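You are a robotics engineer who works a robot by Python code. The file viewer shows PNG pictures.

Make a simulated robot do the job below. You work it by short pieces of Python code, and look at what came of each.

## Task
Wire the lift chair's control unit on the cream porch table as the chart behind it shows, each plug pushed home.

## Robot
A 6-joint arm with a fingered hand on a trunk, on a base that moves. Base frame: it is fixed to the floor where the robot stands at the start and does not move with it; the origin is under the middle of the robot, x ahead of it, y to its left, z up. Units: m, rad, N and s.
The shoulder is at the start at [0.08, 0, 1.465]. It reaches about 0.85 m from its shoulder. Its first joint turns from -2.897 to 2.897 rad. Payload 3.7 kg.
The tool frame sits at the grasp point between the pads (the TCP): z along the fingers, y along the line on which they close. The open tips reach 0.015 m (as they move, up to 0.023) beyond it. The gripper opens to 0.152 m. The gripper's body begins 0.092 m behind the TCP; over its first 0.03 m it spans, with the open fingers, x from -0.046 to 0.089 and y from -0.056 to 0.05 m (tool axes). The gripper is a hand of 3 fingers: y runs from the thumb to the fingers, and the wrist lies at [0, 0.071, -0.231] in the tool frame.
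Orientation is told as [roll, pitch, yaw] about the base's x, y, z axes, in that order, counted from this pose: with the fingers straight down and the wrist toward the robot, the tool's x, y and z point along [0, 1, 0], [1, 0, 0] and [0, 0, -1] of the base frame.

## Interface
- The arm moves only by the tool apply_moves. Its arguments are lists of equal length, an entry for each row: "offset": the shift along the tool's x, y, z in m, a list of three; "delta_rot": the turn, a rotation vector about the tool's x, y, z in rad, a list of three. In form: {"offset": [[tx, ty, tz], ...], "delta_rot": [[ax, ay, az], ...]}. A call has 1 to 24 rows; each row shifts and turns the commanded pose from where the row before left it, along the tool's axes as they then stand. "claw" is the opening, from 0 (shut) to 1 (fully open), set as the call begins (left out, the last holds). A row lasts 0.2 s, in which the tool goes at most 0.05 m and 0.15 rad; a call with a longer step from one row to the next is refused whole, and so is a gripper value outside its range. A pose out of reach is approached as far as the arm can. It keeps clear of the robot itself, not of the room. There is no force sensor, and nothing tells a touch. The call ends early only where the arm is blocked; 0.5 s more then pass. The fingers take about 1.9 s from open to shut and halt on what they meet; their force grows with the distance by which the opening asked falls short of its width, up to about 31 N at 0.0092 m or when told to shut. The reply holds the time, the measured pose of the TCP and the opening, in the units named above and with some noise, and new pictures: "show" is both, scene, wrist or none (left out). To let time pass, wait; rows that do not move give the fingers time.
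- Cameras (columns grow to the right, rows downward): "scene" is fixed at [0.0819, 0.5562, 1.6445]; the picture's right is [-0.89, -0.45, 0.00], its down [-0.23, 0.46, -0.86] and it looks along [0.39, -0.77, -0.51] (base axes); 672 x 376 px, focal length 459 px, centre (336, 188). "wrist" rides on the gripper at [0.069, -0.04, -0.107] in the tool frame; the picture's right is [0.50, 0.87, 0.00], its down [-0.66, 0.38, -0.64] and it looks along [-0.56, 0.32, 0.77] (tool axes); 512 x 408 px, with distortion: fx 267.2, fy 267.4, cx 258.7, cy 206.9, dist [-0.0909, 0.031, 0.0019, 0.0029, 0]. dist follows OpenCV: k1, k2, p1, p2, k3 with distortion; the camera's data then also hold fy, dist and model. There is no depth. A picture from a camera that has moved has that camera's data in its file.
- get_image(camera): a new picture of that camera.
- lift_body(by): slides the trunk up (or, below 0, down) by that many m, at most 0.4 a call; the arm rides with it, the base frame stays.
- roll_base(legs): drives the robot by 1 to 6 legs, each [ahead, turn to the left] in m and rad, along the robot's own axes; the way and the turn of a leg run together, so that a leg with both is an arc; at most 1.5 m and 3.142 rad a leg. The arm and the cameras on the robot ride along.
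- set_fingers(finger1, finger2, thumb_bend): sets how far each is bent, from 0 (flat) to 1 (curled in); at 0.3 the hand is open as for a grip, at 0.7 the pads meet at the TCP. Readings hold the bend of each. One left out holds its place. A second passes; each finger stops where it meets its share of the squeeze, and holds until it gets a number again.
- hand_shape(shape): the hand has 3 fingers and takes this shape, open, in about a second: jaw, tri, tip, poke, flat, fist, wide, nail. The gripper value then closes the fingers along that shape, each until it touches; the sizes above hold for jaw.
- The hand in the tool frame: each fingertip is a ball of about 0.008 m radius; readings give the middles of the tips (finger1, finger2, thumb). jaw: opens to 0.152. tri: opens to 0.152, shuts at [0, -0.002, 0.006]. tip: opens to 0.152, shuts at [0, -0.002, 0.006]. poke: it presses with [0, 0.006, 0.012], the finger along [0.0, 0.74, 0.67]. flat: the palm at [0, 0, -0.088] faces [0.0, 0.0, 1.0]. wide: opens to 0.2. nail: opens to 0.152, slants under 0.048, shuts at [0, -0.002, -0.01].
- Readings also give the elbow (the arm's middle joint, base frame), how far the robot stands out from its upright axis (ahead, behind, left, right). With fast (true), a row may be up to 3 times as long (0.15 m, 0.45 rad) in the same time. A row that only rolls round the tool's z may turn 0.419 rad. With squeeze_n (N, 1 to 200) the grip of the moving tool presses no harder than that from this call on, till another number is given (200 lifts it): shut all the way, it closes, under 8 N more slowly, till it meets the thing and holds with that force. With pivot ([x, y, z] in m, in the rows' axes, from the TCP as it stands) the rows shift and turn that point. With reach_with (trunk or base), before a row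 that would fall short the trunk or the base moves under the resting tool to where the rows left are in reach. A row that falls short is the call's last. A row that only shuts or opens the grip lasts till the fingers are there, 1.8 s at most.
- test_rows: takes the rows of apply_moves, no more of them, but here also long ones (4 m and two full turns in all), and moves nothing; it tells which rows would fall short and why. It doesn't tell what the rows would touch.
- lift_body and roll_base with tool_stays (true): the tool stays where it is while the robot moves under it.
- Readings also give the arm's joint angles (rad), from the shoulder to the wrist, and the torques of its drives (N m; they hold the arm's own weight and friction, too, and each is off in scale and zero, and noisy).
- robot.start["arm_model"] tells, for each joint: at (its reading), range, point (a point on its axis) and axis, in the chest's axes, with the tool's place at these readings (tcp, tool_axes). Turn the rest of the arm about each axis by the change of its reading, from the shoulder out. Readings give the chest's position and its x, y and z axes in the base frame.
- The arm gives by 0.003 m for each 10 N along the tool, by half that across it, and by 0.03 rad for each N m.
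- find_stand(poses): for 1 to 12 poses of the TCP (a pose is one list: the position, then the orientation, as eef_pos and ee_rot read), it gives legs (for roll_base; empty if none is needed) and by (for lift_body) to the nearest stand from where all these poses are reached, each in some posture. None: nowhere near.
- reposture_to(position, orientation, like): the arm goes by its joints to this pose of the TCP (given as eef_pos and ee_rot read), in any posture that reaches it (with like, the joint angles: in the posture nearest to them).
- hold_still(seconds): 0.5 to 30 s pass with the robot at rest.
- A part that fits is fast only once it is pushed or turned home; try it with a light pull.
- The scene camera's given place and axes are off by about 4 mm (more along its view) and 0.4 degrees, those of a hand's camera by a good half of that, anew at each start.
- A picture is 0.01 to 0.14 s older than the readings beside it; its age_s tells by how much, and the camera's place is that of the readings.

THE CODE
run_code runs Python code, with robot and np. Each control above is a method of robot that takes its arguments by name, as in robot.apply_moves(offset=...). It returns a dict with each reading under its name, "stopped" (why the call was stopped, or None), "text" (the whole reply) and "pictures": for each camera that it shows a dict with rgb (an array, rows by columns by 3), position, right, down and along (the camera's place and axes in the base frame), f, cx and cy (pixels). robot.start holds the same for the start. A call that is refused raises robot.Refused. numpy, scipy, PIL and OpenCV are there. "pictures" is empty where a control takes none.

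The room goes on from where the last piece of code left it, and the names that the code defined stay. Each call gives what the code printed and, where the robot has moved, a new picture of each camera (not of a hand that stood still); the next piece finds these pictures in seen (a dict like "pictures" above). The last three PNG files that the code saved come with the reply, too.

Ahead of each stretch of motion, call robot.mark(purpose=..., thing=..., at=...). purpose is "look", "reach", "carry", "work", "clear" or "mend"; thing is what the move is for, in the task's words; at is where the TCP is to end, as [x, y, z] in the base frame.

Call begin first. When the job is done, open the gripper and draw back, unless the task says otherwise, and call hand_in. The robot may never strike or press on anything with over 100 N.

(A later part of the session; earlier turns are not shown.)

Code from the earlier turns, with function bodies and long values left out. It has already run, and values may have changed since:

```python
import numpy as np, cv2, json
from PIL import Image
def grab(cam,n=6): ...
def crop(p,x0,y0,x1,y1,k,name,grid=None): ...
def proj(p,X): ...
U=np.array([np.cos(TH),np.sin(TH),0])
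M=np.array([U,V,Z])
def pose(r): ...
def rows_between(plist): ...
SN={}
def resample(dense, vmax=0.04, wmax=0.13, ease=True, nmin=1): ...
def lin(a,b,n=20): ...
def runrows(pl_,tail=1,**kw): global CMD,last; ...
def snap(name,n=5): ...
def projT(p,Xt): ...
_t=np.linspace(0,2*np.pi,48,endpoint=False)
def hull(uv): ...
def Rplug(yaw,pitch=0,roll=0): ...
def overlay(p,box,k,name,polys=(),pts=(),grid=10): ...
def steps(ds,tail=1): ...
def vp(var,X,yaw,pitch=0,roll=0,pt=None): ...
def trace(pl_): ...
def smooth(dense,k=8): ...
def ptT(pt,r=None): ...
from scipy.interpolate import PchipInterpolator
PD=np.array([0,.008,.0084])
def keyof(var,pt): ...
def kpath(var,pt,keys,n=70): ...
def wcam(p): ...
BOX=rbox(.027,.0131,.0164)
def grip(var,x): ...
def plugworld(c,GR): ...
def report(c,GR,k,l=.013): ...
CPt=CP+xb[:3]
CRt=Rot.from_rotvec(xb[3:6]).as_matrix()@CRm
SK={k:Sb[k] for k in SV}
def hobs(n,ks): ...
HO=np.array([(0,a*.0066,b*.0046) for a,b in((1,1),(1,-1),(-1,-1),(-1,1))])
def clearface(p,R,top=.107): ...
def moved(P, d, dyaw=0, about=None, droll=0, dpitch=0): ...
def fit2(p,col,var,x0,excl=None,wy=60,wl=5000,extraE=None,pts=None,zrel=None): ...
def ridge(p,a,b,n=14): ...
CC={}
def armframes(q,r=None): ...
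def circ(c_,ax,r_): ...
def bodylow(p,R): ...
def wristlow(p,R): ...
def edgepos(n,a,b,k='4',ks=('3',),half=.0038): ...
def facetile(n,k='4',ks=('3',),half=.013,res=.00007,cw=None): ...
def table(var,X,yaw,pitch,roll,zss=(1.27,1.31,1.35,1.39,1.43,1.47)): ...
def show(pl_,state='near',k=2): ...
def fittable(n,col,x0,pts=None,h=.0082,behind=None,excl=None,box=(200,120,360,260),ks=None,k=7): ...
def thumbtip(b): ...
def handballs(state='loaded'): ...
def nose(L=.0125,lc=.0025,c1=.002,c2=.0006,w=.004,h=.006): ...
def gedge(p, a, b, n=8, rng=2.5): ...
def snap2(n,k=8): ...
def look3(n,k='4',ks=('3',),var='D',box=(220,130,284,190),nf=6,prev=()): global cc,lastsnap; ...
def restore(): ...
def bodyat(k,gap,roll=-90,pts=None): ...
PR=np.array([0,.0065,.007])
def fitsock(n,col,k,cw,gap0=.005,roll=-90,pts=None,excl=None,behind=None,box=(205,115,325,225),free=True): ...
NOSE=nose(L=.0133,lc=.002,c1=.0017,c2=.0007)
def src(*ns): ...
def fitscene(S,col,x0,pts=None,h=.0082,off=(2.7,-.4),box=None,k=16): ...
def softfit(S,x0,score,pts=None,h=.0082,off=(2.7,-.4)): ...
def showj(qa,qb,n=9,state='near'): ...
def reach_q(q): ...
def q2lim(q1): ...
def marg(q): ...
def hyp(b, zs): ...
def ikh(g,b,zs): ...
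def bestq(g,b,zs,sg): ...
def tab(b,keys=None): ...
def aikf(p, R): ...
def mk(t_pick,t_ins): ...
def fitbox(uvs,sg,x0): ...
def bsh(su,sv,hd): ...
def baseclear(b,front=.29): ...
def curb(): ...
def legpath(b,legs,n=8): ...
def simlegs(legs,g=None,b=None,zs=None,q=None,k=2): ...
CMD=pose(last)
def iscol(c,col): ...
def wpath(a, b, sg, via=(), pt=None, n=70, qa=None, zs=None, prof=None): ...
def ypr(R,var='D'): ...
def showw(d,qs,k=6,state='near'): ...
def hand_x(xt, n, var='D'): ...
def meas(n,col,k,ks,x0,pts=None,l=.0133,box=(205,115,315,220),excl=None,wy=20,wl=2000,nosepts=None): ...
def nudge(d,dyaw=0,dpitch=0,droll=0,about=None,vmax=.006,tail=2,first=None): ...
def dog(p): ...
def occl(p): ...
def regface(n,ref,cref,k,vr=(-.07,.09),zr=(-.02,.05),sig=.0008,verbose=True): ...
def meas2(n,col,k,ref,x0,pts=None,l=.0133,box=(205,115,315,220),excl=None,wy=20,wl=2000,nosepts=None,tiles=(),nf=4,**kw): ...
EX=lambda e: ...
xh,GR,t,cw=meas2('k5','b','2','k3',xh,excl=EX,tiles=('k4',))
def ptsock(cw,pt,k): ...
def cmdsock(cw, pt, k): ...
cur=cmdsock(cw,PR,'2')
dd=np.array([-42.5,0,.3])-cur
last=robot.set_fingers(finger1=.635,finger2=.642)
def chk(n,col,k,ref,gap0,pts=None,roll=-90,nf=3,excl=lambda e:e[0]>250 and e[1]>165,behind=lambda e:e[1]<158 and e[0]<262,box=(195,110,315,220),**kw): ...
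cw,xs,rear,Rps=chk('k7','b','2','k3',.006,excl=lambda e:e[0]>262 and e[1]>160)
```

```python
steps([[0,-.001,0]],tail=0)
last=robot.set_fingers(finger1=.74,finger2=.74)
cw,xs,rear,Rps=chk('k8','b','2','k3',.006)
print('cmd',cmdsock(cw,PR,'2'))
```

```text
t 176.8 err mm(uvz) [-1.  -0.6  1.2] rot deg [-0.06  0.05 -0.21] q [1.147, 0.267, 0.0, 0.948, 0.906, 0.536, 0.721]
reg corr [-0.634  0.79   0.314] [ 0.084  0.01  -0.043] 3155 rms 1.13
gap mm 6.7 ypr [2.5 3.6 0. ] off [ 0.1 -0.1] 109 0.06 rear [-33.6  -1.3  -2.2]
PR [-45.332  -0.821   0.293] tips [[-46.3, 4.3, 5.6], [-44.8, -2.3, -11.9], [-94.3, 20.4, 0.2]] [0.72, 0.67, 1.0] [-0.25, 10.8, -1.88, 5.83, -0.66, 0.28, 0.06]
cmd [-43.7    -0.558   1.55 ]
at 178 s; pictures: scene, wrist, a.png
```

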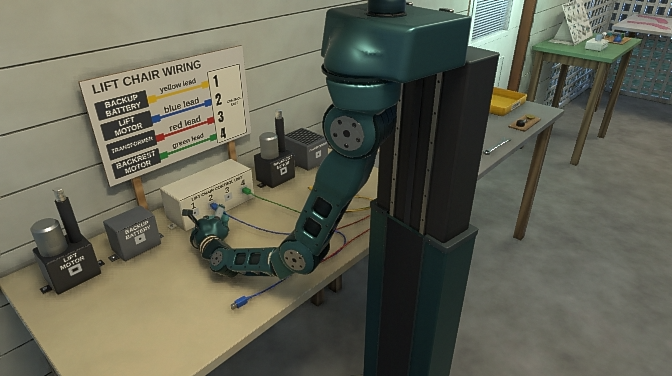

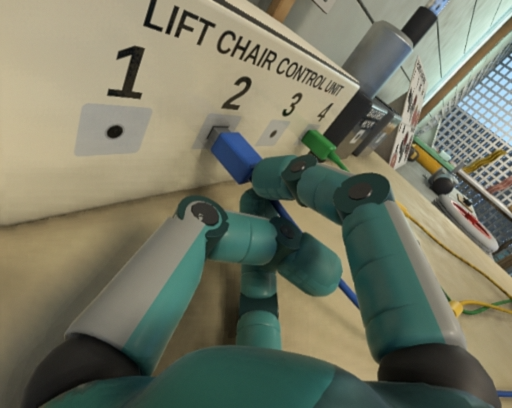

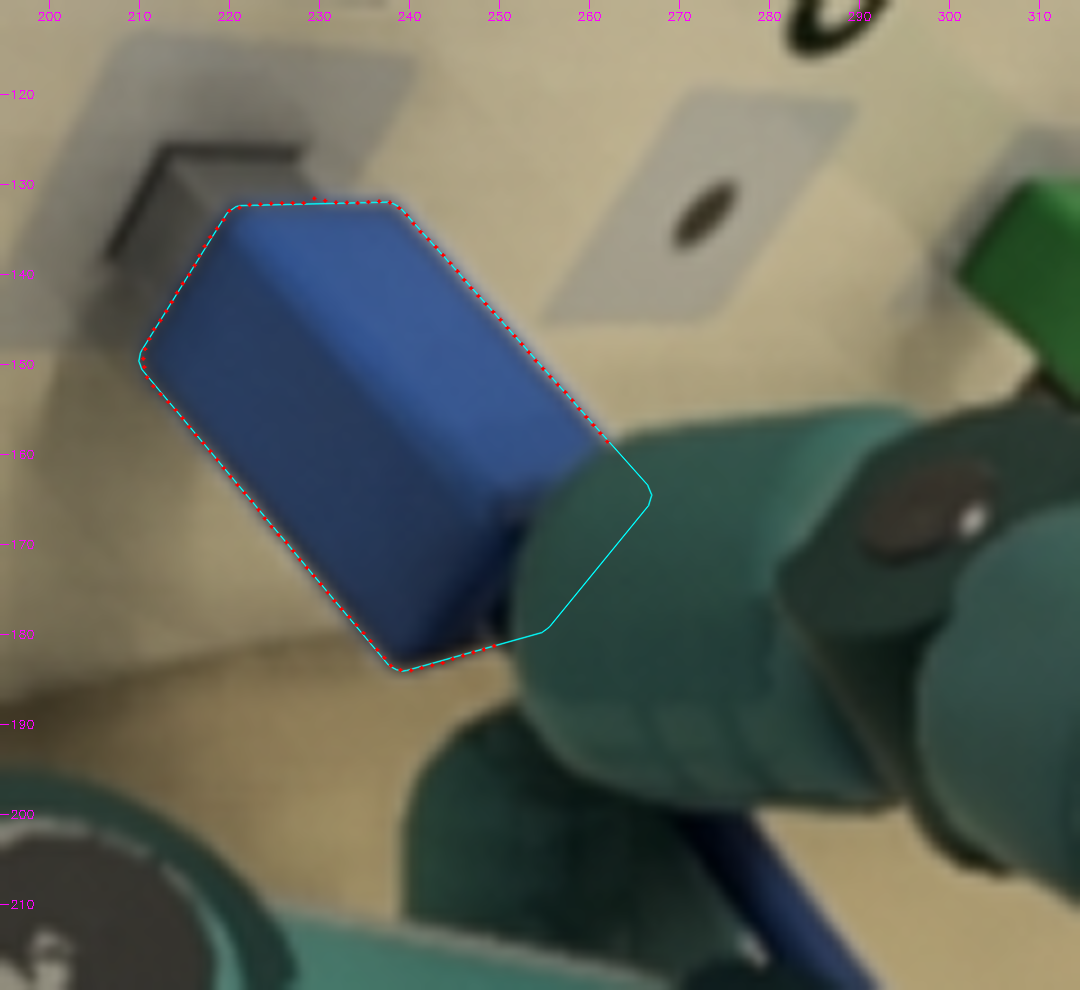

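```python
robot.mark(purpose='work',thing='blue lead plug, pressed home in socket 2',at=(CMD[0]+M.T@np.array([.016,.002,0])).tolist())
steps([[.002,.0005,.0012],[.0035,.001,0],[.0035,.0005,-.0003],[.0035,.0003,-.0003],[.0035,0,0]],tail=1)
cw,xs,rear,Rps=chk('k9','b','2','k3',.002,nf=2)
print('cmd',cmdsock(cw,PR,'2'))
```

```text
t 179.2 err mm(uvz) [-11.4  -0.6   1.2] rot deg [-0.12 -0.32 -0.66] q [1.147, 0.318, 0.0, 0.859, 0.866, 0.569, 0.77]
reg corr [-0.468  1.358 -0.724] [ 0.037 -0.013 -0.001] 2867 rms 0.69
gap mm 0.2 ypr [ 1.3  1.3 -1.9] off [ 0.2 -0.1] 103 0.08 rear [-27.2  -0.5  -0.8]
PR [-37.714   1.556   1.693] tips [[-38.7, 6.7, 7.0], [-35.6, 0.6, -10.1], [-86.5, 22.4, 1.5]] [0.72, 0.67, 1.0] [-0.97, 16.9, -1.94, 6.96, -0.92, -1.41, 0.13]
cmd [-26.209   2.124   0.436]
at 179 s; pictures: scene, wrist, a.png
```

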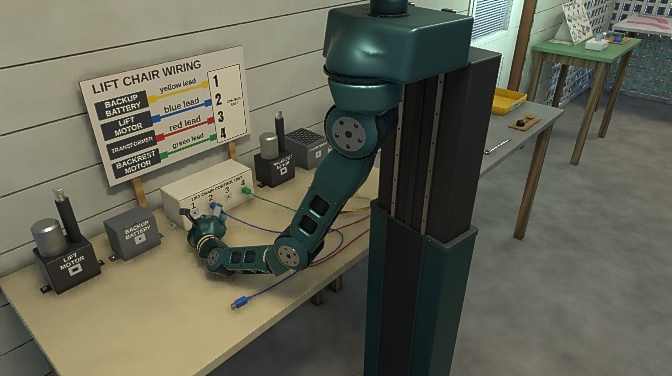

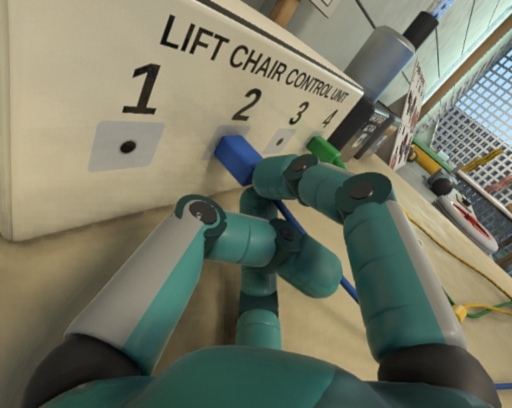

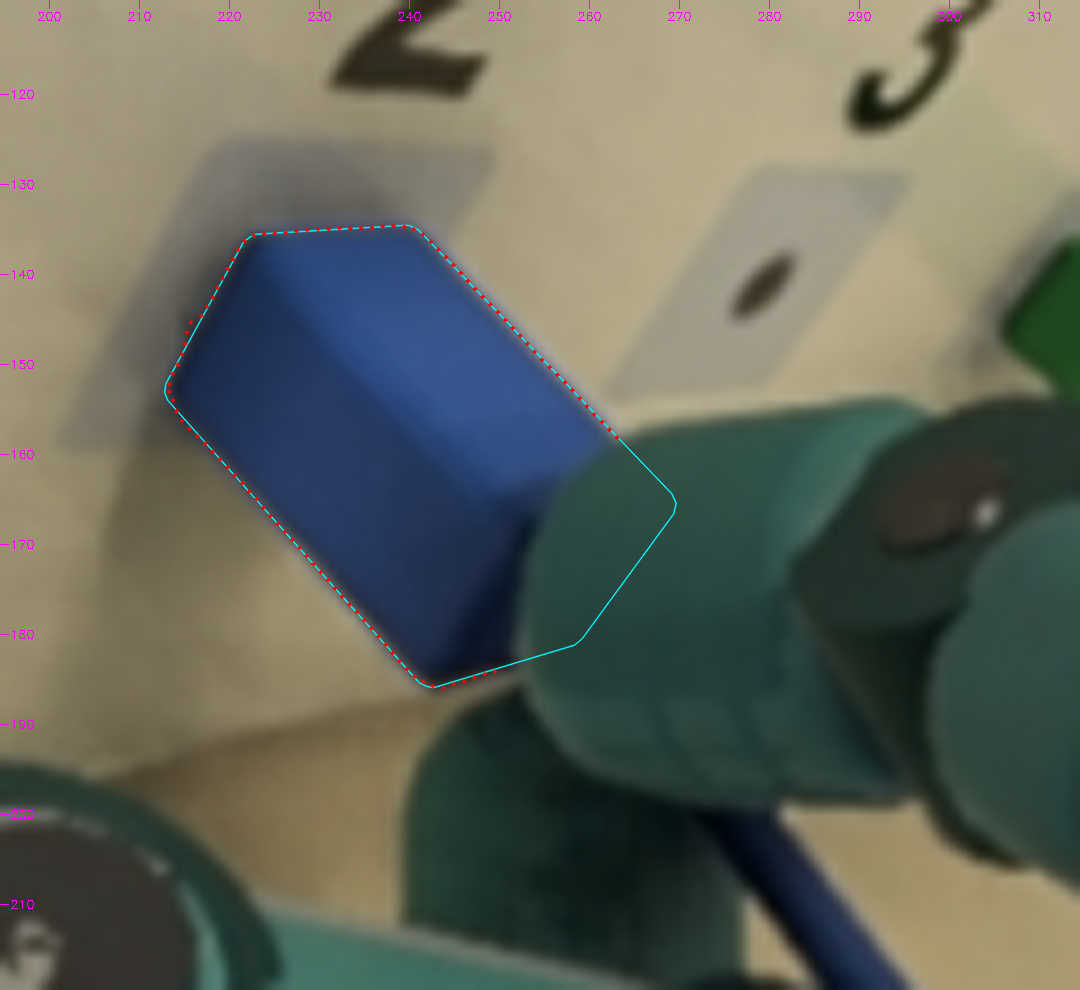

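```python
robot.mark(purpose='work',thing='blue lead plug in socket 2, light pull',at=(CMD[0]+M.T@np.array([-.014,0,0])).tolist())
steps([[-.005,0,.0005],[-.005,-.0005,.0005],[-.002,0,0],[-.002,0,0]],tail=1)
cw,xs,rear,Rps=chk('k10','b','2','k3',.0,nf=2)
print('cmd',cmdsock(cw,PR,'2'))
S=grab('scene',4);crop(S,190,170,390,330,6,'b.png',10)
```

```text
t 180.4 err mm(uvz) [1.5 0.2 1.1] rot deg [-0.06  0.05 -0.09] q [1.147, 0.272, 0.0, 0.951, 0.911, 0.531, 0.714]
reg corr [-0.79   1.169  0.019] [ 0.017 -0.028 -0.019] 2860 rms 0.7
gap mm 0.2 ypr [ 1.4  0.  -1.8] off [0.1 0. ] 106 0.07 rear [-27.2  -0.6   0. ]
PR [-39.524   1.045   3.278] tips [[-39.4, 5.8, 8.2], [-38.5, -0.8, -8.2], [-88.5, 21.4, 3.4]] [0.72, 0.66, 1.0] [-0.03, 7.92, -1.84, 6.04, -0.6, 1.08, -0.09]
cmd [-40.993   0.797   2.129]
at 180 s; pictures: scene, wrist, a.png, b.png
```

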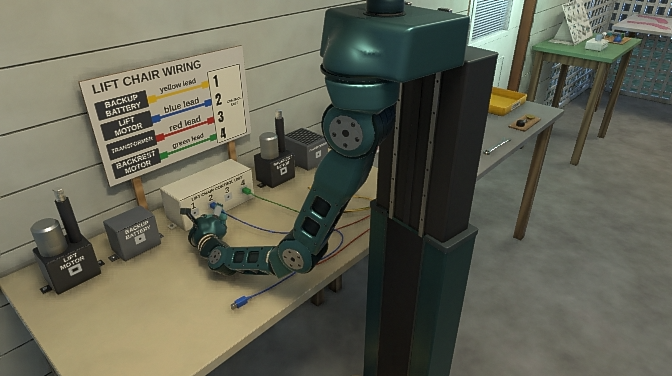

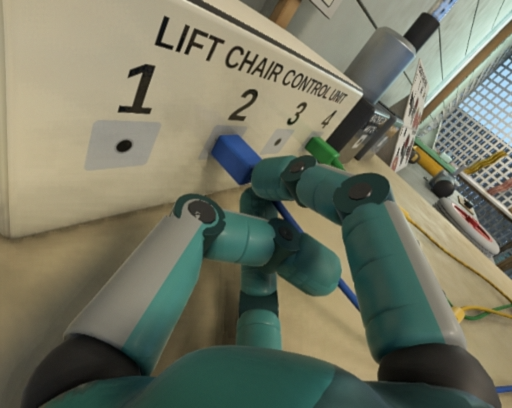

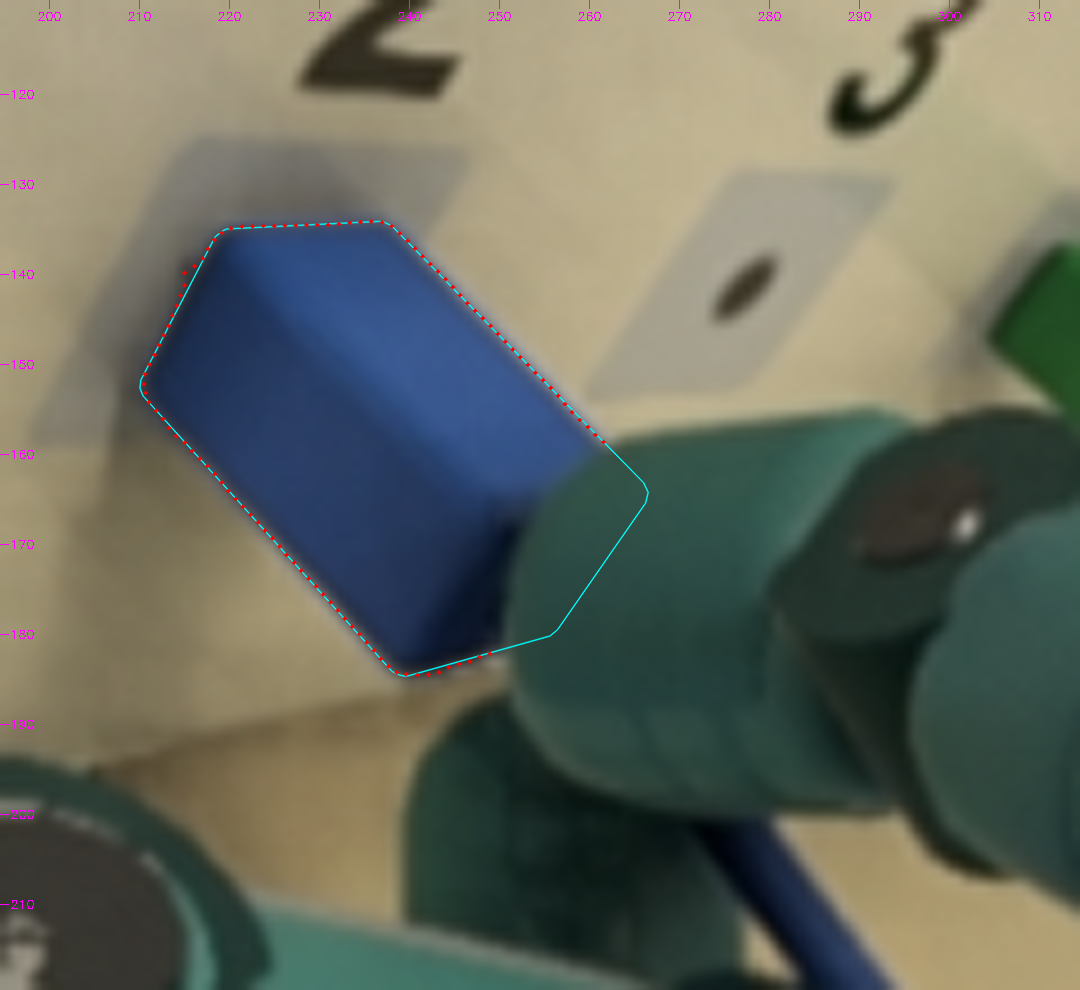

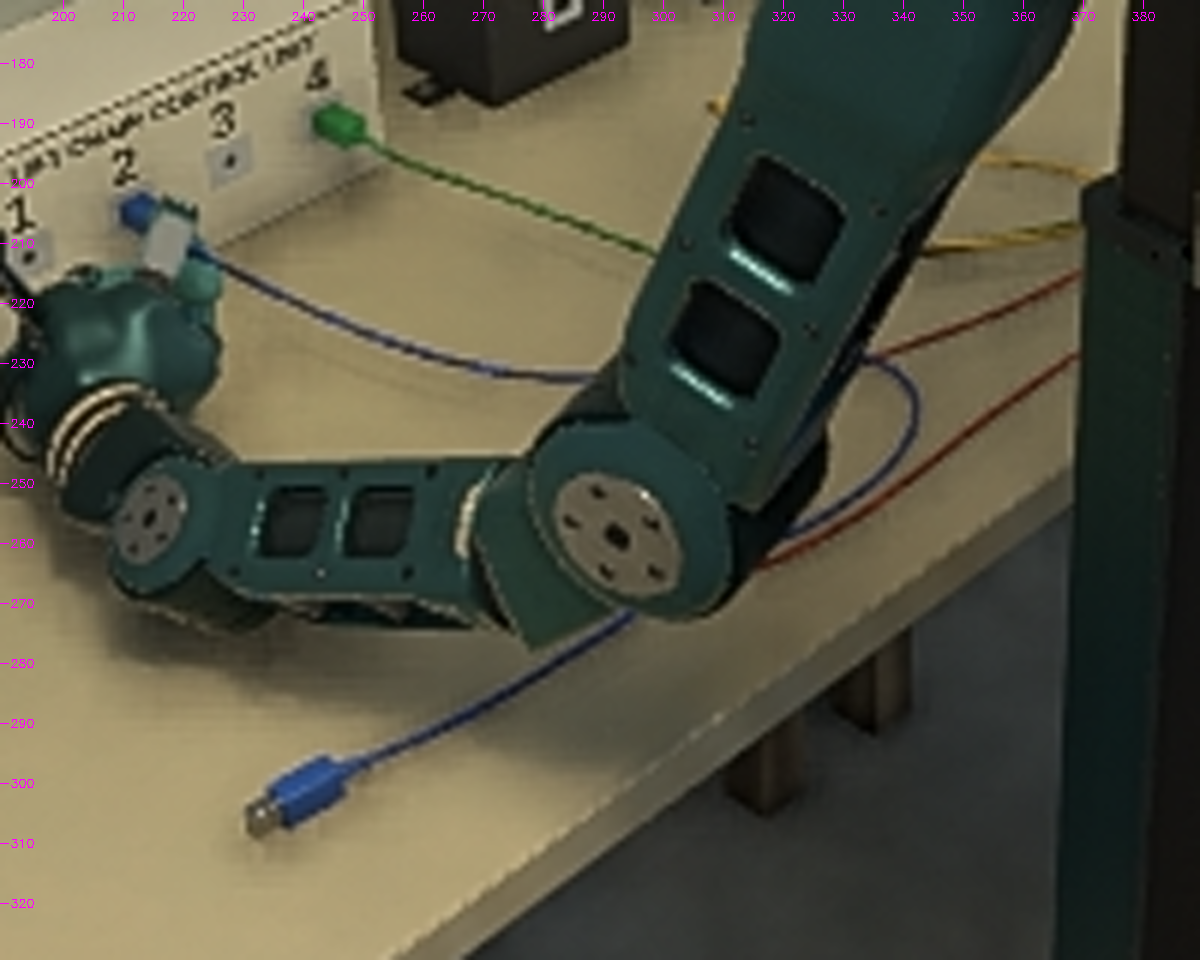

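```python
S=grab('scene',16);im=S['rgb'].astype(float);sc=np.clip((im[...,2]-im[...,0]+5)/50,-1,1)
BOXF=BOX@Rplug(0,0,np.radians(90)).T
xa,Ha,fa=softfit(S,(.653,.125,90),sc);xf,Hf,ff=softfit(S,(.653,.125,90),sc,pts=BOXF,h=.00655);print(xa,fa,xf,ff)
crop(S,222,285,262,318,22,'a.png',5);overlay(S,(222,285,262,318),22,'b.png',[Ha,Hf])
crop(SN['S12'],222,285,262,318,22,'c.png',5)
```

```text
[ 0.65   0.129 84.747] -84.87459553254948 [ 0.65   0.128 88.532] -85.21881310967173
at 180 s; pictures: a.png, b.png, c.png
```

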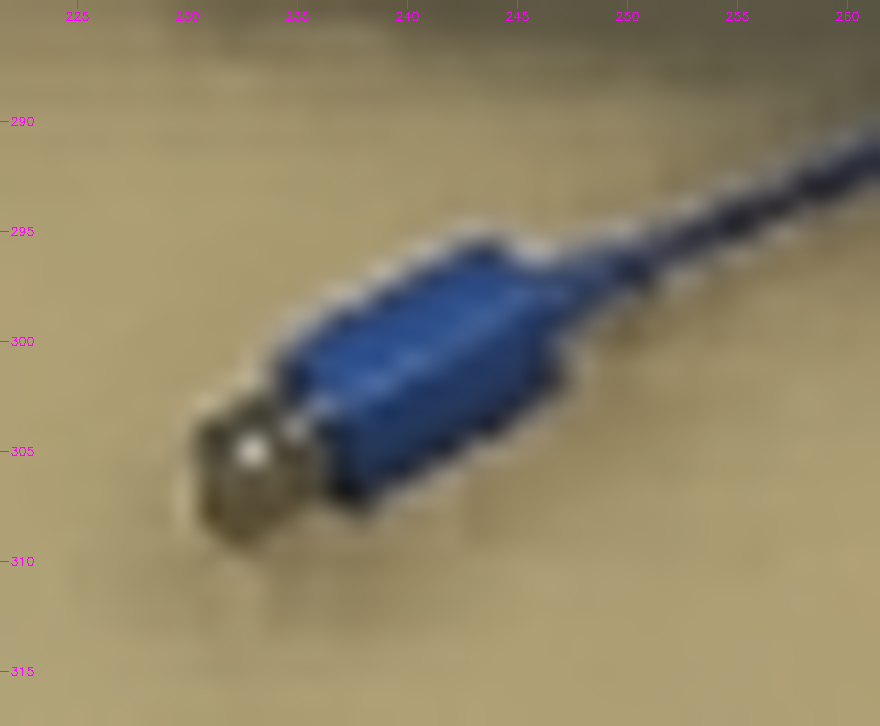

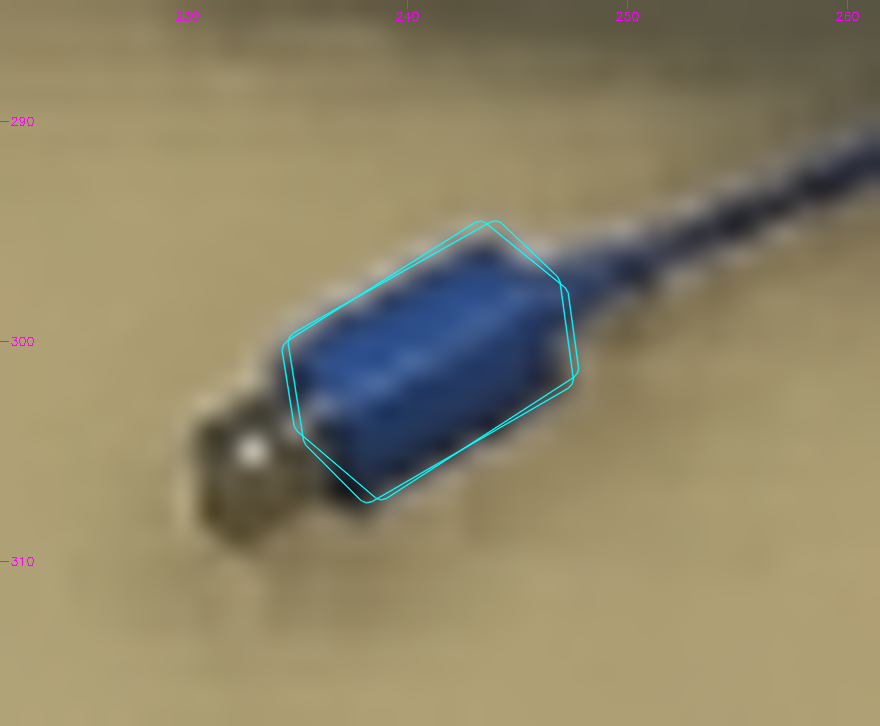

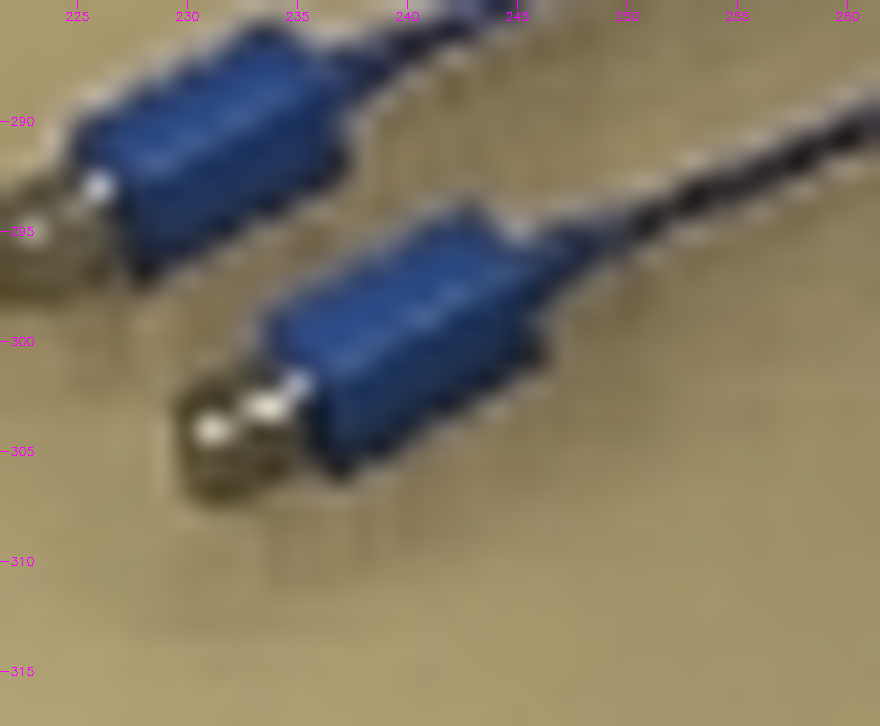

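```python
b0=curb();res=[]
for L in np.arange(.16,.26,.01):
  for tn in np.arange(-.5,.11,.05):
    bb=legpath(b0,[[L,tn]])[-1];cl=baseclear(bb,.28)
    if cl[0]<.035 or cl[2]<.025: continue
    for hy in(2,6,10,14):
      gl=[vp('D',(u_,.3494+.003,.8893),hy,-.5,-91,PD) for u_ in(.955,.985)]
      for zs in(1.25,1.27,1.29,1.31,1.33):
        for sg in(1,-1):
            res.append((min(bestq(g,bb,zs,sg)[0] for g in gl),sg,round(L,2),round(tn,2),hy,zs,np.round(bb,3),cl))
for sg in(1,-1):
    rr=sorted([r for r in res if r[1]==sg],key=lambda r:-r[0])
    for r in rr[:6]: print(r)
    r=rr[0];print([np.round(bestq(vp('D',(u_,.3524,.8893),r[4],-.5,-91,PD),r[6],r[5],sg)[1],2) for u_ in(.955,.985)])
for pt in(4,8,12,14): print(pt,[round(bestq(vp('D',(.649,.11,z),86,pt,0,PD),b0,zs,-1)[0],2) for z in(.8515,.88) for zs in(1.29,1.335)])
```

```text
(np.float64(0.25232349131874443), 1, np.float64(0.19), np.float64(0.1), 14, 1.25, array([ 0.418,  0.091, 87.533]), array([0.036, 0.388, 0.027]))
(np.float64(0.23953140622123748), 1, np.float64(0.19), np.float64(0.1), 14, 1.27, array([ 0.418,  0.091, 87.533]), array([0.036, 0.388, 0.027]))
(np.float64(0.23777919048520157), 1, np.float64(0.19), np.float64(0.05), 14, 1.25, array([ 0.423,  0.09 , 84.668]), array([0.043, 0.376, 0.026]))
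(np.float64(0.23483230990732062), 1, np.float64(0.18), np.float64(0.1), 14, 1.25, array([ 0.418,  0.081, 87.533]), array([0.046, 0.378, 0.028]))
(np.float64(0.22699403369905102), 1, np.float64(0.19), np.float64(0.05), 14, 1.27, array([ 0.423,  0.09 , 84.668]), array([0.043, 0.376, 0.026]))
(np.float64(0.22187043458855626), 1, np.float64(0.19), np.float64(-0.0), 14, 1.25, array([ 0.428,  0.09 , 81.804]), array([0.048, 0.362, 0.026]))
[array([0.79, 0.37, 0.  , 1.12, 1.48, 0.71, 0.1 ]), array([0.84, 0.46, 0.  , 0.97, 1.4 , 0.67, 0.2 ])]
(np.float64(0.357532083077011), -1, np.float64(0.2), np.float64(-0.2), 14, 1.33, array([ 0.449,  0.095, 70.344]), array([0.049, 0.316, 0.025]))
(np.float64(0.34133787749579897), -1, np.float64(0.19), np.float64(-0.3), 14, 1.33, array([ 0.456,  0.083, 64.615]), array([0.058, 0.285, 0.029]))
(np.float64(0.33681453301573683), -1, np.float64(0.2), np.float64(-0.25), 14, 1.33, array([ 0.454,  0.094, 67.48 ]), array([0.049, 0.305, 0.025]))
(np.float64(0.330177458176669), -1, np.float64(0.19), np.float64(-0.35), 14, 1.33, array([ 0.46 ,  0.081, 61.75 ]), array([0.055, 0.277, 0.031]))
(np.float64(0.32161471906759004), -1, np.float64(0.18), np.float64(-0.5), 14, 1.33, array([ 0.469,  0.066, 53.156]), array([0.051, 0.245, 0.04 ]))
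(np.float64(0.3189181073757581), -1, np.float64(0.2), np.float64(-0.3), 14, 1.33, array([ 0.458,  0.092, 64.615]), array([0.048, 0.295, 0.026]))
[array([ 0.39,  0.34,  0.  ,  0.84, -1.92, -0.87, -2.64]), array([ 0.45,  0.45,  0.  ,  0.66, -2.02, -0.85, -2.53])]
4 [np.float64(0.15), np.float64(0.16), np.float64(0.14), np.float64(0.15)]
8 [np.float64(0.13), np.float64(0.13), np.float64(0.13), np.float64(0.13)]
12 [np.float64(0.11), np.float64(0.11), np.float64(0.12), np.float64(0.11)]
14 [np.float64(0.1), np.float64(0.09), np.float64(0.11), np.float64(0.1)]
at 180 s; pictures: none, as the robot has not moved
```

```python
k0=keyof('D',PD);X0=k0[:3]
g1_=moved(CMD,(-.008,.024,.003));d0=lin(CMD,g1_,8)
gh=vp('D',(.648,.107,.877),85,9,0,PD)
d,qs=wpath(g1_,gh,-1,via=[X0+[-.04,.06,.03],(.78,.10,.92),(.67,.108,.90)],prof=([0,.12,.9,1],[0,.05,.97,1]));showw(d,qs,k=7)
dn=d0+d[1:];pl_=resample(dn,.04,.13);o,ro=rows_between(pl_);print(len(o),robot.test_rows(offset=o[:24],delta_rot=ro[:24])['text'][:200])
```

```text
margin 0.12
[1.08 0.26 0.98 1.02 0.57 0.62] [ 0.956 -0.029  0.895] [  4.6  -0.4 -91. ] {'f': 2, 'b': 9, 'c': 106, 'w': 11}
[1.04 0.12 1.26 1.04 0.48 0.66] [ 0.935 -0.004  0.918] [ 11.    4.7 -84.9] {'f': 24, 'b': 34, 'c': 139, 'w': 32}
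[ 1.03 -0.02  1.51  1.08  0.3   0.74] [0.91  0.02  0.922] [ 19.4   6.2 -77. ] {'f': 32, 'b': 47, 'c': 157, 'w': 51}
[ 1.08 -0.17  1.76  1.14  0.02  0.86] [0.881 0.045 0.922] [ 29.8   6.5 -66. ] {'f': 39, 'b': 62, 'c': 175, 'w': 77}
[ 1.2  -0.26  1.94  1.22 -0.32  1.02] [0.849 0.07  0.921] [ 40.2   6.7 -53.5] {'f': 48, 'b': 79, 'c': 190, 'w': 104}
[ 1.37 -0.31  2.06  1.3  -0.7   1.18] [0.815 0.089 0.921] [ 49.8   7.1 -41. ] {'f': 53, 'b': 94, 'c': 199, 'w': 125}
[ 1.55 -0.29  2.1   1.38 -1.07  1.35] [0.781 0.1   0.92 ] [ 58.9   7.6 -29.9] {'f': 57, 'b': 106, 'c': 200, 'w': 136}
[ 1.69 -0.25  2.09  1.46 -1.41  1.5 ] [0.744 0.104 0.917] [ 68.4   7.5 -20.9] {'f': 59, 'b': 112, 'c': 195, 'w': 142}
[ 1.76 -0.2   2.06  1.52 -1.67  1.61] [0.705 0.107 0.91 ] [ 78.1   7.  -13.6] {'f': 56, 'b': 113, 'c': 185, 'w': 141}
[ 1.79 -0.19  2.01  1.55 -1.82  1.68] [0.67  0.108 0.9  ] [84.3  7.1 -7.7] {'f': 49, 'b': 107, 'c': 170, 'w': 132}
[ 1.82 -0.19  1.9   1.56 -1.88  1.71] [0.648 0.107 0.877] [85.  9. -0.] {'f': 30, 'b': 85, 'c': 136, 'w': 107}
20 every row is in reach
fingertips at the last pose, as now bent (base frame): [[0.656, -0.069, 0.884], [0.643, -0.062, 0.877], [0.635, -0.114, 0.895]]
at 180 s; pictures: scene, wrist
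```

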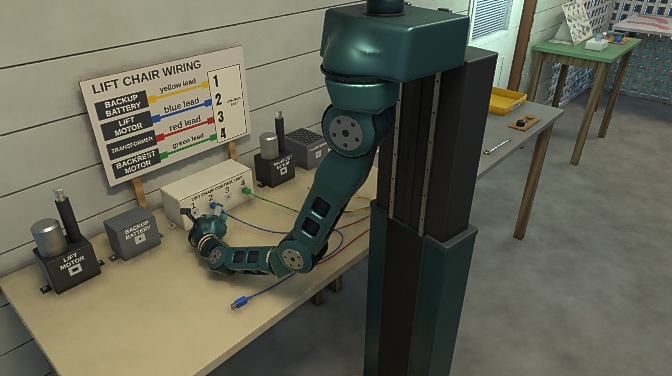

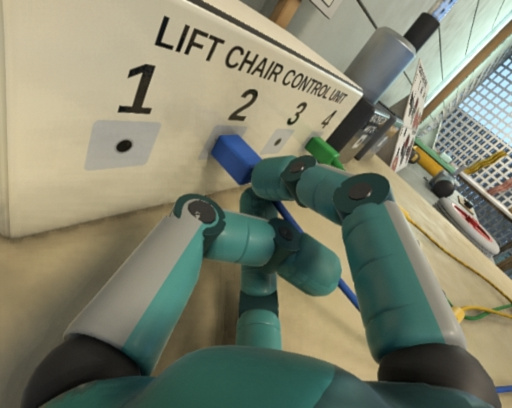

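```python
robot.mark(purpose='clear',thing='blue lead plug in socket 2',at=g1_[0].tolist())
last=robot.set_fingers(finger1=.625,finger2=.658);print(last['bend'],last['joint torques'])
robot.mark(purpose='reach',thing='second blue lead plug',at=vp('D',(.649,.111,.8515),85,9,0,PD)[0].tolist())
runrows(pl_,tail=0)
last=robot.set_fingers(finger2=.625)
snap('m0',6)
xb=fittable('m0','b',(.650,.129,85),box=(235,115,335,210),k=9,excl=lambda e:e[0]>294 and e[1]>176)
```

```text
[0.62, 0.65, 1.0] [-0.85, 10.82, -1.89, 6.37, -0.73, 0.69, -0.19]
t 186.7 err mm(uvz) [-2.8 -0.2 -0.9] rot deg [ 0.26 -0.14  0.01] q [1.824, -0.19, 0.0, 1.899, 1.564, -1.883, 1.696]
front [0.651 0.132 0.847] yaw 83.6 58 0.08
tips in plug frame [[-29.4, -20.3, 27.1], [-29.2, 20.3, 26.8], [-75.3, -1.1, 46.1]]
at 188 s; pictures: scene, wrist, a.png
```

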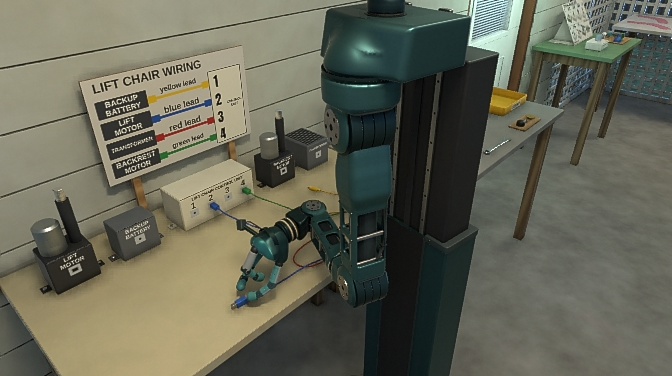

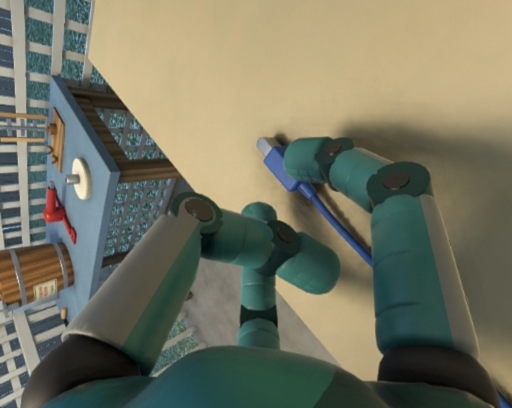

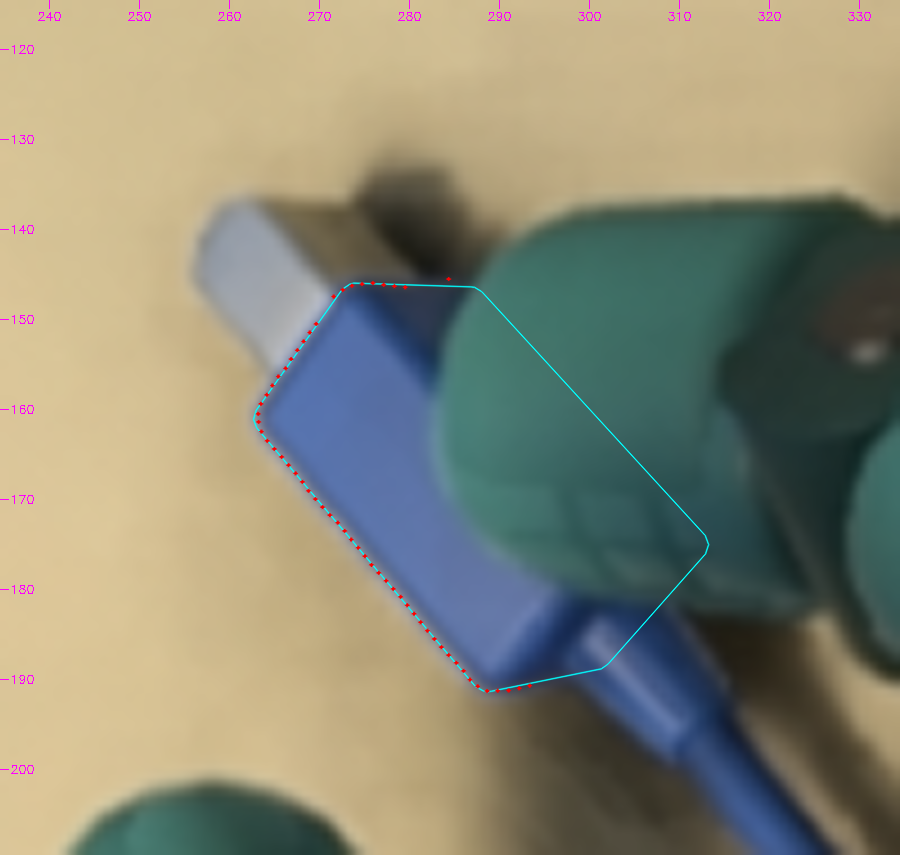

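```python
def tipsin(n,x):
    c=wcam(SN[n]);tips=np.array(SN[n]['r']['fingertips']);Rt=np.array([c['right'],c['down'],c['along']]).T@CRt.T;pt=c['position']-Rt@CPt
    return (((tips@Rt.T+pt)@M.T-x[:3])@Rplug(x[3]))[:2].mean(0)
def descend(n,x,want,dyaw=None,dpitch=0):
    cur=tipsin(n,x);dd=Rplug(x[3])@(np.array(want)*1e-3-cur)
    e=M@(pose(last)[0]-CMD[0]);print('move',dd*1e3,'err now',e*1e3)
    if dyaw is None: dyaw=np.degrees(x[3])-keyof('D',PD)[3]
    dd=dd+e*.5;tp=np.array(last['fingertips'])[:2].mean(0)
    m_=moved(CMD,(dd[0]*.9,dd[1]*.9,dd[2]*.5),dyaw,tp);g=moved(CMD,dd,dyaw,tp)
    runrows(resample(smooth(lin(CMD,m_,10)+lin(m_,g,10)[1:],3),.012,.06),tail=1)
descend('m0',xb,(-20.5,0,3.2))
snap('m1',4);x1=fittable('m1','b',(xb[0],xb[1],np.degrees(xb[3])),box=(215,125,325,225),k=8,excl=lambda e:e[0]>290 and e[1]>176)
tp=tipsin('m1',x1)*1e3
if abs(tp[1])<2.5 and 1.5<tp[2]<4.6 and -24<tp[0]<-17:
    last=robot.set_fingers(finger1=.72,finger2=.72);print(last['bend'],last['fingertips'],ptT(PD))
    snap('m2',4);x2=fittable('m2','b',(x1[0],x1[1],np.degrees(x1[3])),box=(215,125,325,225),k=8,excl=EX)
```

```text
move [  0.975   8.761 -23.772] err now [ 0.265  0.369 -1.48 ]
t 189.2 err mm(uvz) [-0.8 -1.1 -0.5] rot deg [ 0.04 -0.04 -0.02] q [1.792, -0.204, 0.0, 1.82, 1.527, -1.826, 1.606]
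front [0.65  0.131 0.849] yaw 83.6 61 0.21
tips in plug frame [[-20.6, -19.7, 1.6], [-19.4, 20.9, 1.4], [-66.0, 0.5, 20.6]]
at 189 s; pictures: scene, wrist, a.png
```

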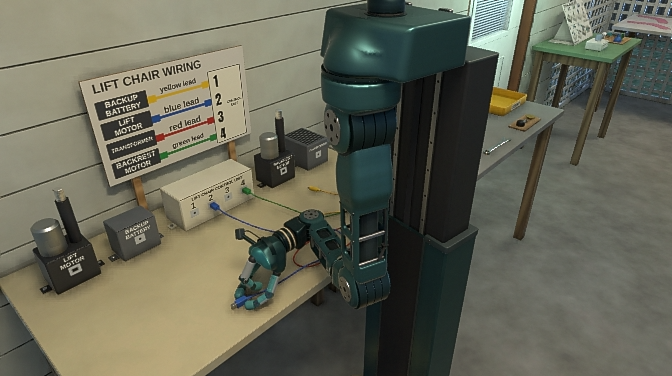

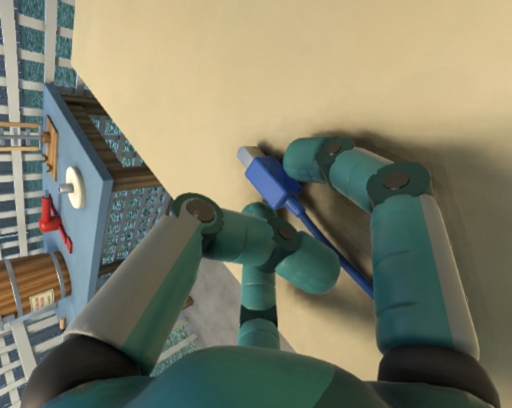

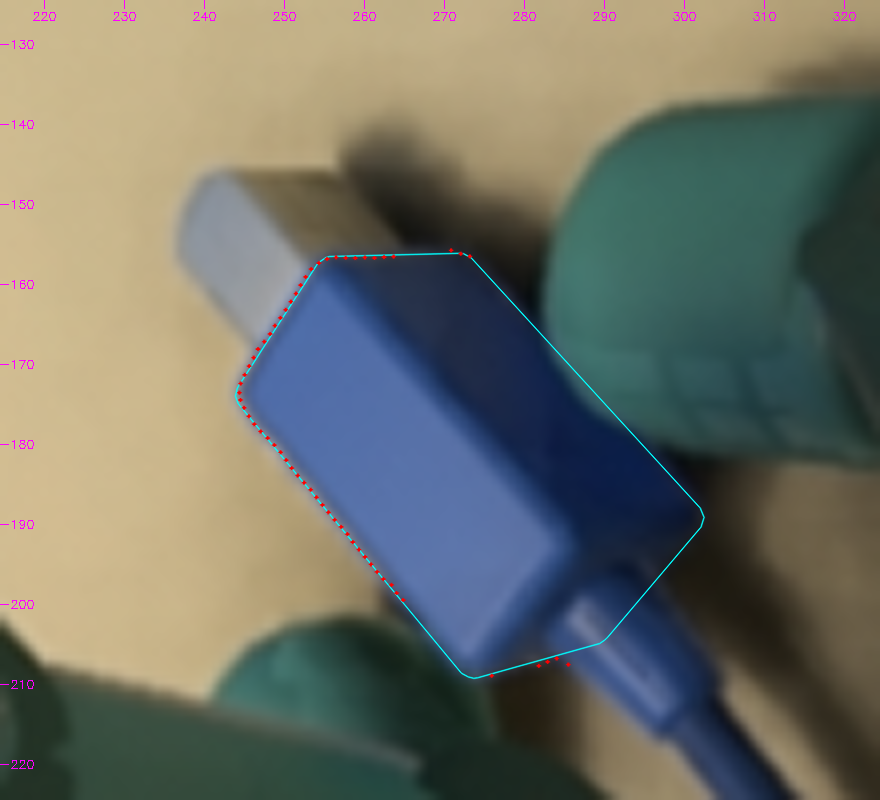

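```python
last=robot.set_fingers(finger1=.72,finger2=.72);print(last['bend'],last['fingertips'],ptT(PD))
snap('m2',4);x2=fittable('m2','b',(x1[0],x1[1],np.degrees(x1[3])),box=(215,125,325,225),k=8,excl=EX)
k0=keyof('D',PD)
d=kpath('D',PD,[(k0[0]+.003,k0[1]+.002,k0[2]+.02,k0[3]-1,k0[4],0),(.69,.125,.915,70,5,0)])
plL=resample(d,.03,.1);show(plL)
b0=curb();bB=legpath(b0,[[.19,-.3]])[-1];print(bB,baseclear(bB,.28))
zs=last['chest position'][2]
c0_,A0=hyp(b0,zs);c1_,A1=hyp(bB,zs);g=plL[-1];gB=(c1_+A1@A0.T@(g[0]-c0_),A1@A0.T@g[1]);print(M@(gB[0]+gB[1]@PD),ypr(gB[1]))
def kpath0(K,n=70,var='D',pt=None):
    pt=PD if pt is None else pt;K=np.array(K,float)
    s_=np.r_[0,np.cumsum(np.linalg.norm(np.diff(K*[1,1,1,.003,.003,.003],axis=0),axis=1))]
    return [vp(var,k[:3],*k[3:],pt=pt) for k in PchipInterpolator(s_,K)(np.linspace(0,s_[-1],n))]
def simpath(d,b,zs,q,k=5):
    qs=[]
    for g in d:
        sol=ikh(g,b,zs)
        if not sol: print('out of reach');return
        q=min(sol,key=lambda s:np.abs(s-q).sum());qs.append(q)
    showw(d,np.array(qs),k,'loaded');print('max dq',np.abs(np.diff(qs,axis=0)).max(0))
d=kpath0([np.r_[M@(gB[0]+gB[1]@PD),ypr(gB[1])],(.86,.31,.925,28,0,-25),(.925,.348,.915,13,0,-75),(.958,.3535,.892,9,-.5,-91)])
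simpath(d,bB,zs,trace(plL)[1][-1])
```

```text
[0.66, 0.66, 1.0] [[0.0127, 0.0072, 0.0076], [-0.0119, 0.0072, 0.0087], [0.0002, 0.0291, -0.0402]] [0.649 0.115 0.852]
front [0.65  0.134 0.847] yaw 82.8 33 0.07
tips in plug frame [[-19.7, -13.6, 6.0], [-19.2, 11.0, 5.2], [-69.8, -1.8, 22.6]]
margin 0.18463943376241376 6
[ 1.79 -0.2   1.82  1.53 -1.82  1.6 ] [0.649 0.116 0.852] {'f': 5, 'b': 61, 'c': 112, 'w': 83} {'fing': 9, 'thumb': 9, 'b': 9, 'c': 9, 'w': 9}
[ 1.77 -0.21  1.96  1.54 -1.76  1.74] [0.657 0.12  0.886] {'f': 39, 'b': 95, 'c': 146, 'w': 116} {'fing': 9, 'thumb': 9, 'b': 9, 'c': 9, 'w': 9}
[ 1.69 -0.23  2.11  1.45 -1.56  1.89] [0.684 0.124 0.912] {'f': 65, 'b': 125, 'c': 175, 'w': 148} {'fing': 9, 'thumb': 9, 'b': 9, 'c': 9, 'w': 9}
[ 1.67 -0.23  2.14  1.42 -1.51  1.92] [0.69  0.125 0.915] {'f': 68, 'b': 129, 'c': 178, 'w': 152} {'fing': 9, 'thumb': 9, 'b': 9, 'c': 9, 'w': 9}
max dq [0.038 0.01  0.    0.097 0.054 0.104 0.089]
[ 0.454  0.082 64.628] [0.059 0.285 0.03 ]
[0.798 0.21  0.915] [52.8  5.   0. ]
margin -0.13
[ 1.67 -0.23  2.14  1.42 -1.51  1.92] [0.798 0.21  0.915] [52.8  5.  -0. ] {'f': 67, 'b': 129, 'c': 178, 'w': 152}
[ 1.5  -0.31  2.23  1.29 -1.27  1.94] [0.809 0.233 0.918] [47.5  3.7 -3.1] {'f': 70, 'b': 132, 'c': 186, 'w': 157}
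[ 1.26 -0.35  2.28  1.09 -0.99  2.01] [0.821 0.255 0.921] [42.5  2.4 -7. ] {'f': 72, 'b': 134, 'c': 194, 'w': 161}
[ 1.01 -0.36  2.3   0.77 -0.74  2.22] [0.832 0.274 0.923] [ 37.8   1.3 -11.5] {'f': 73, 'b': 134, 'c': 200, 'w': 163}
[ 0.77 -0.33  2.29  0.29 -0.6   2.57] [0.843 0.291 0.924] [ 33.5   0.5 -16.5] {'f': 73, 'b': 132, 'c': 206, 'w': 163}
[ 0.59 -0.28  2.24 -0.18 -0.59  2.92] [0.854 0.305 0.925] [ 29.8   0.1 -22. ] {'f': 72, 'b': 129, 'c': 209, 'w': 161}
[ 0.46 -0.22  2.17 -0.52 -0.64  3.14] [0.865 0.314 0.925] [ 26.5  -0.  -28. ] {'f': 71, 'b': 123, 'c': 211, 'w': 156}
[ 0.36 -0.15  2.07 -0.79 -0.7  -3.02] [0.876 0.323 0.924] [ 23.6   0.  -35.3] {'f': 67, 'b': 114, 'c': 210, 'w': 147}
[ 0.28 -0.08  1.94 -1.01 -0.76 -2.96] [0.886 0.33  0.923] [ 21.   -0.  -43.7] {'f': 62, 'b': 102, 'c': 205, 'w': 134}
[ 0.23 -0.01  1.79 -1.18 -0.81 -2.92] [0.896 0.336 0.922] [ 18.5  -0.  -52.7] {'f': 57, 'b': 89, 'c': 196, 'w': 118}
[ 0.2   0.07  1.61 -1.34 -0.86 -2.89] [0.906 0.342 0.919] [ 16.3   0.  -61.8] {'f': 51, 'b': 74, 'c': 183, 'w': 100}
[ 0.19  0.15  1.43 -1.48 -0.89 -2.87] [0.918 0.346 0.917] [ 14.2  -0.  -70.4] {'f': 42, 'b': 59, 'c': 168, 'w': 81}
[ 0.19  0.23  1.21 -1.61 -0.93 -2.82] [0.931 0.349 0.913] [ 12.2  -0.  -78.2] {'f': 33, 'b': 44, 'c': 150, 'w': 61}
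[ 0.21  0.35  0.93 -1.75 -0.97 -2.72] [0.945 0.352 0.902] [ 10.3  -0.3 -85.4] {'f': 18, 'b': 24, 'c': 126, 'w': 32}
[ 0.23  0.5   0.56 -1.91 -1.04 -2.55] [0.958 0.354 0.892] [  9.   -0.5 -91. ] {'f': 5, 'b': 6, 'c': 103, 'w': 8}
max dq [0.052 0.05  0.    0.121 0.102 0.056 6.252]
at 190 s; pictures: scene, wrist, a.png
```

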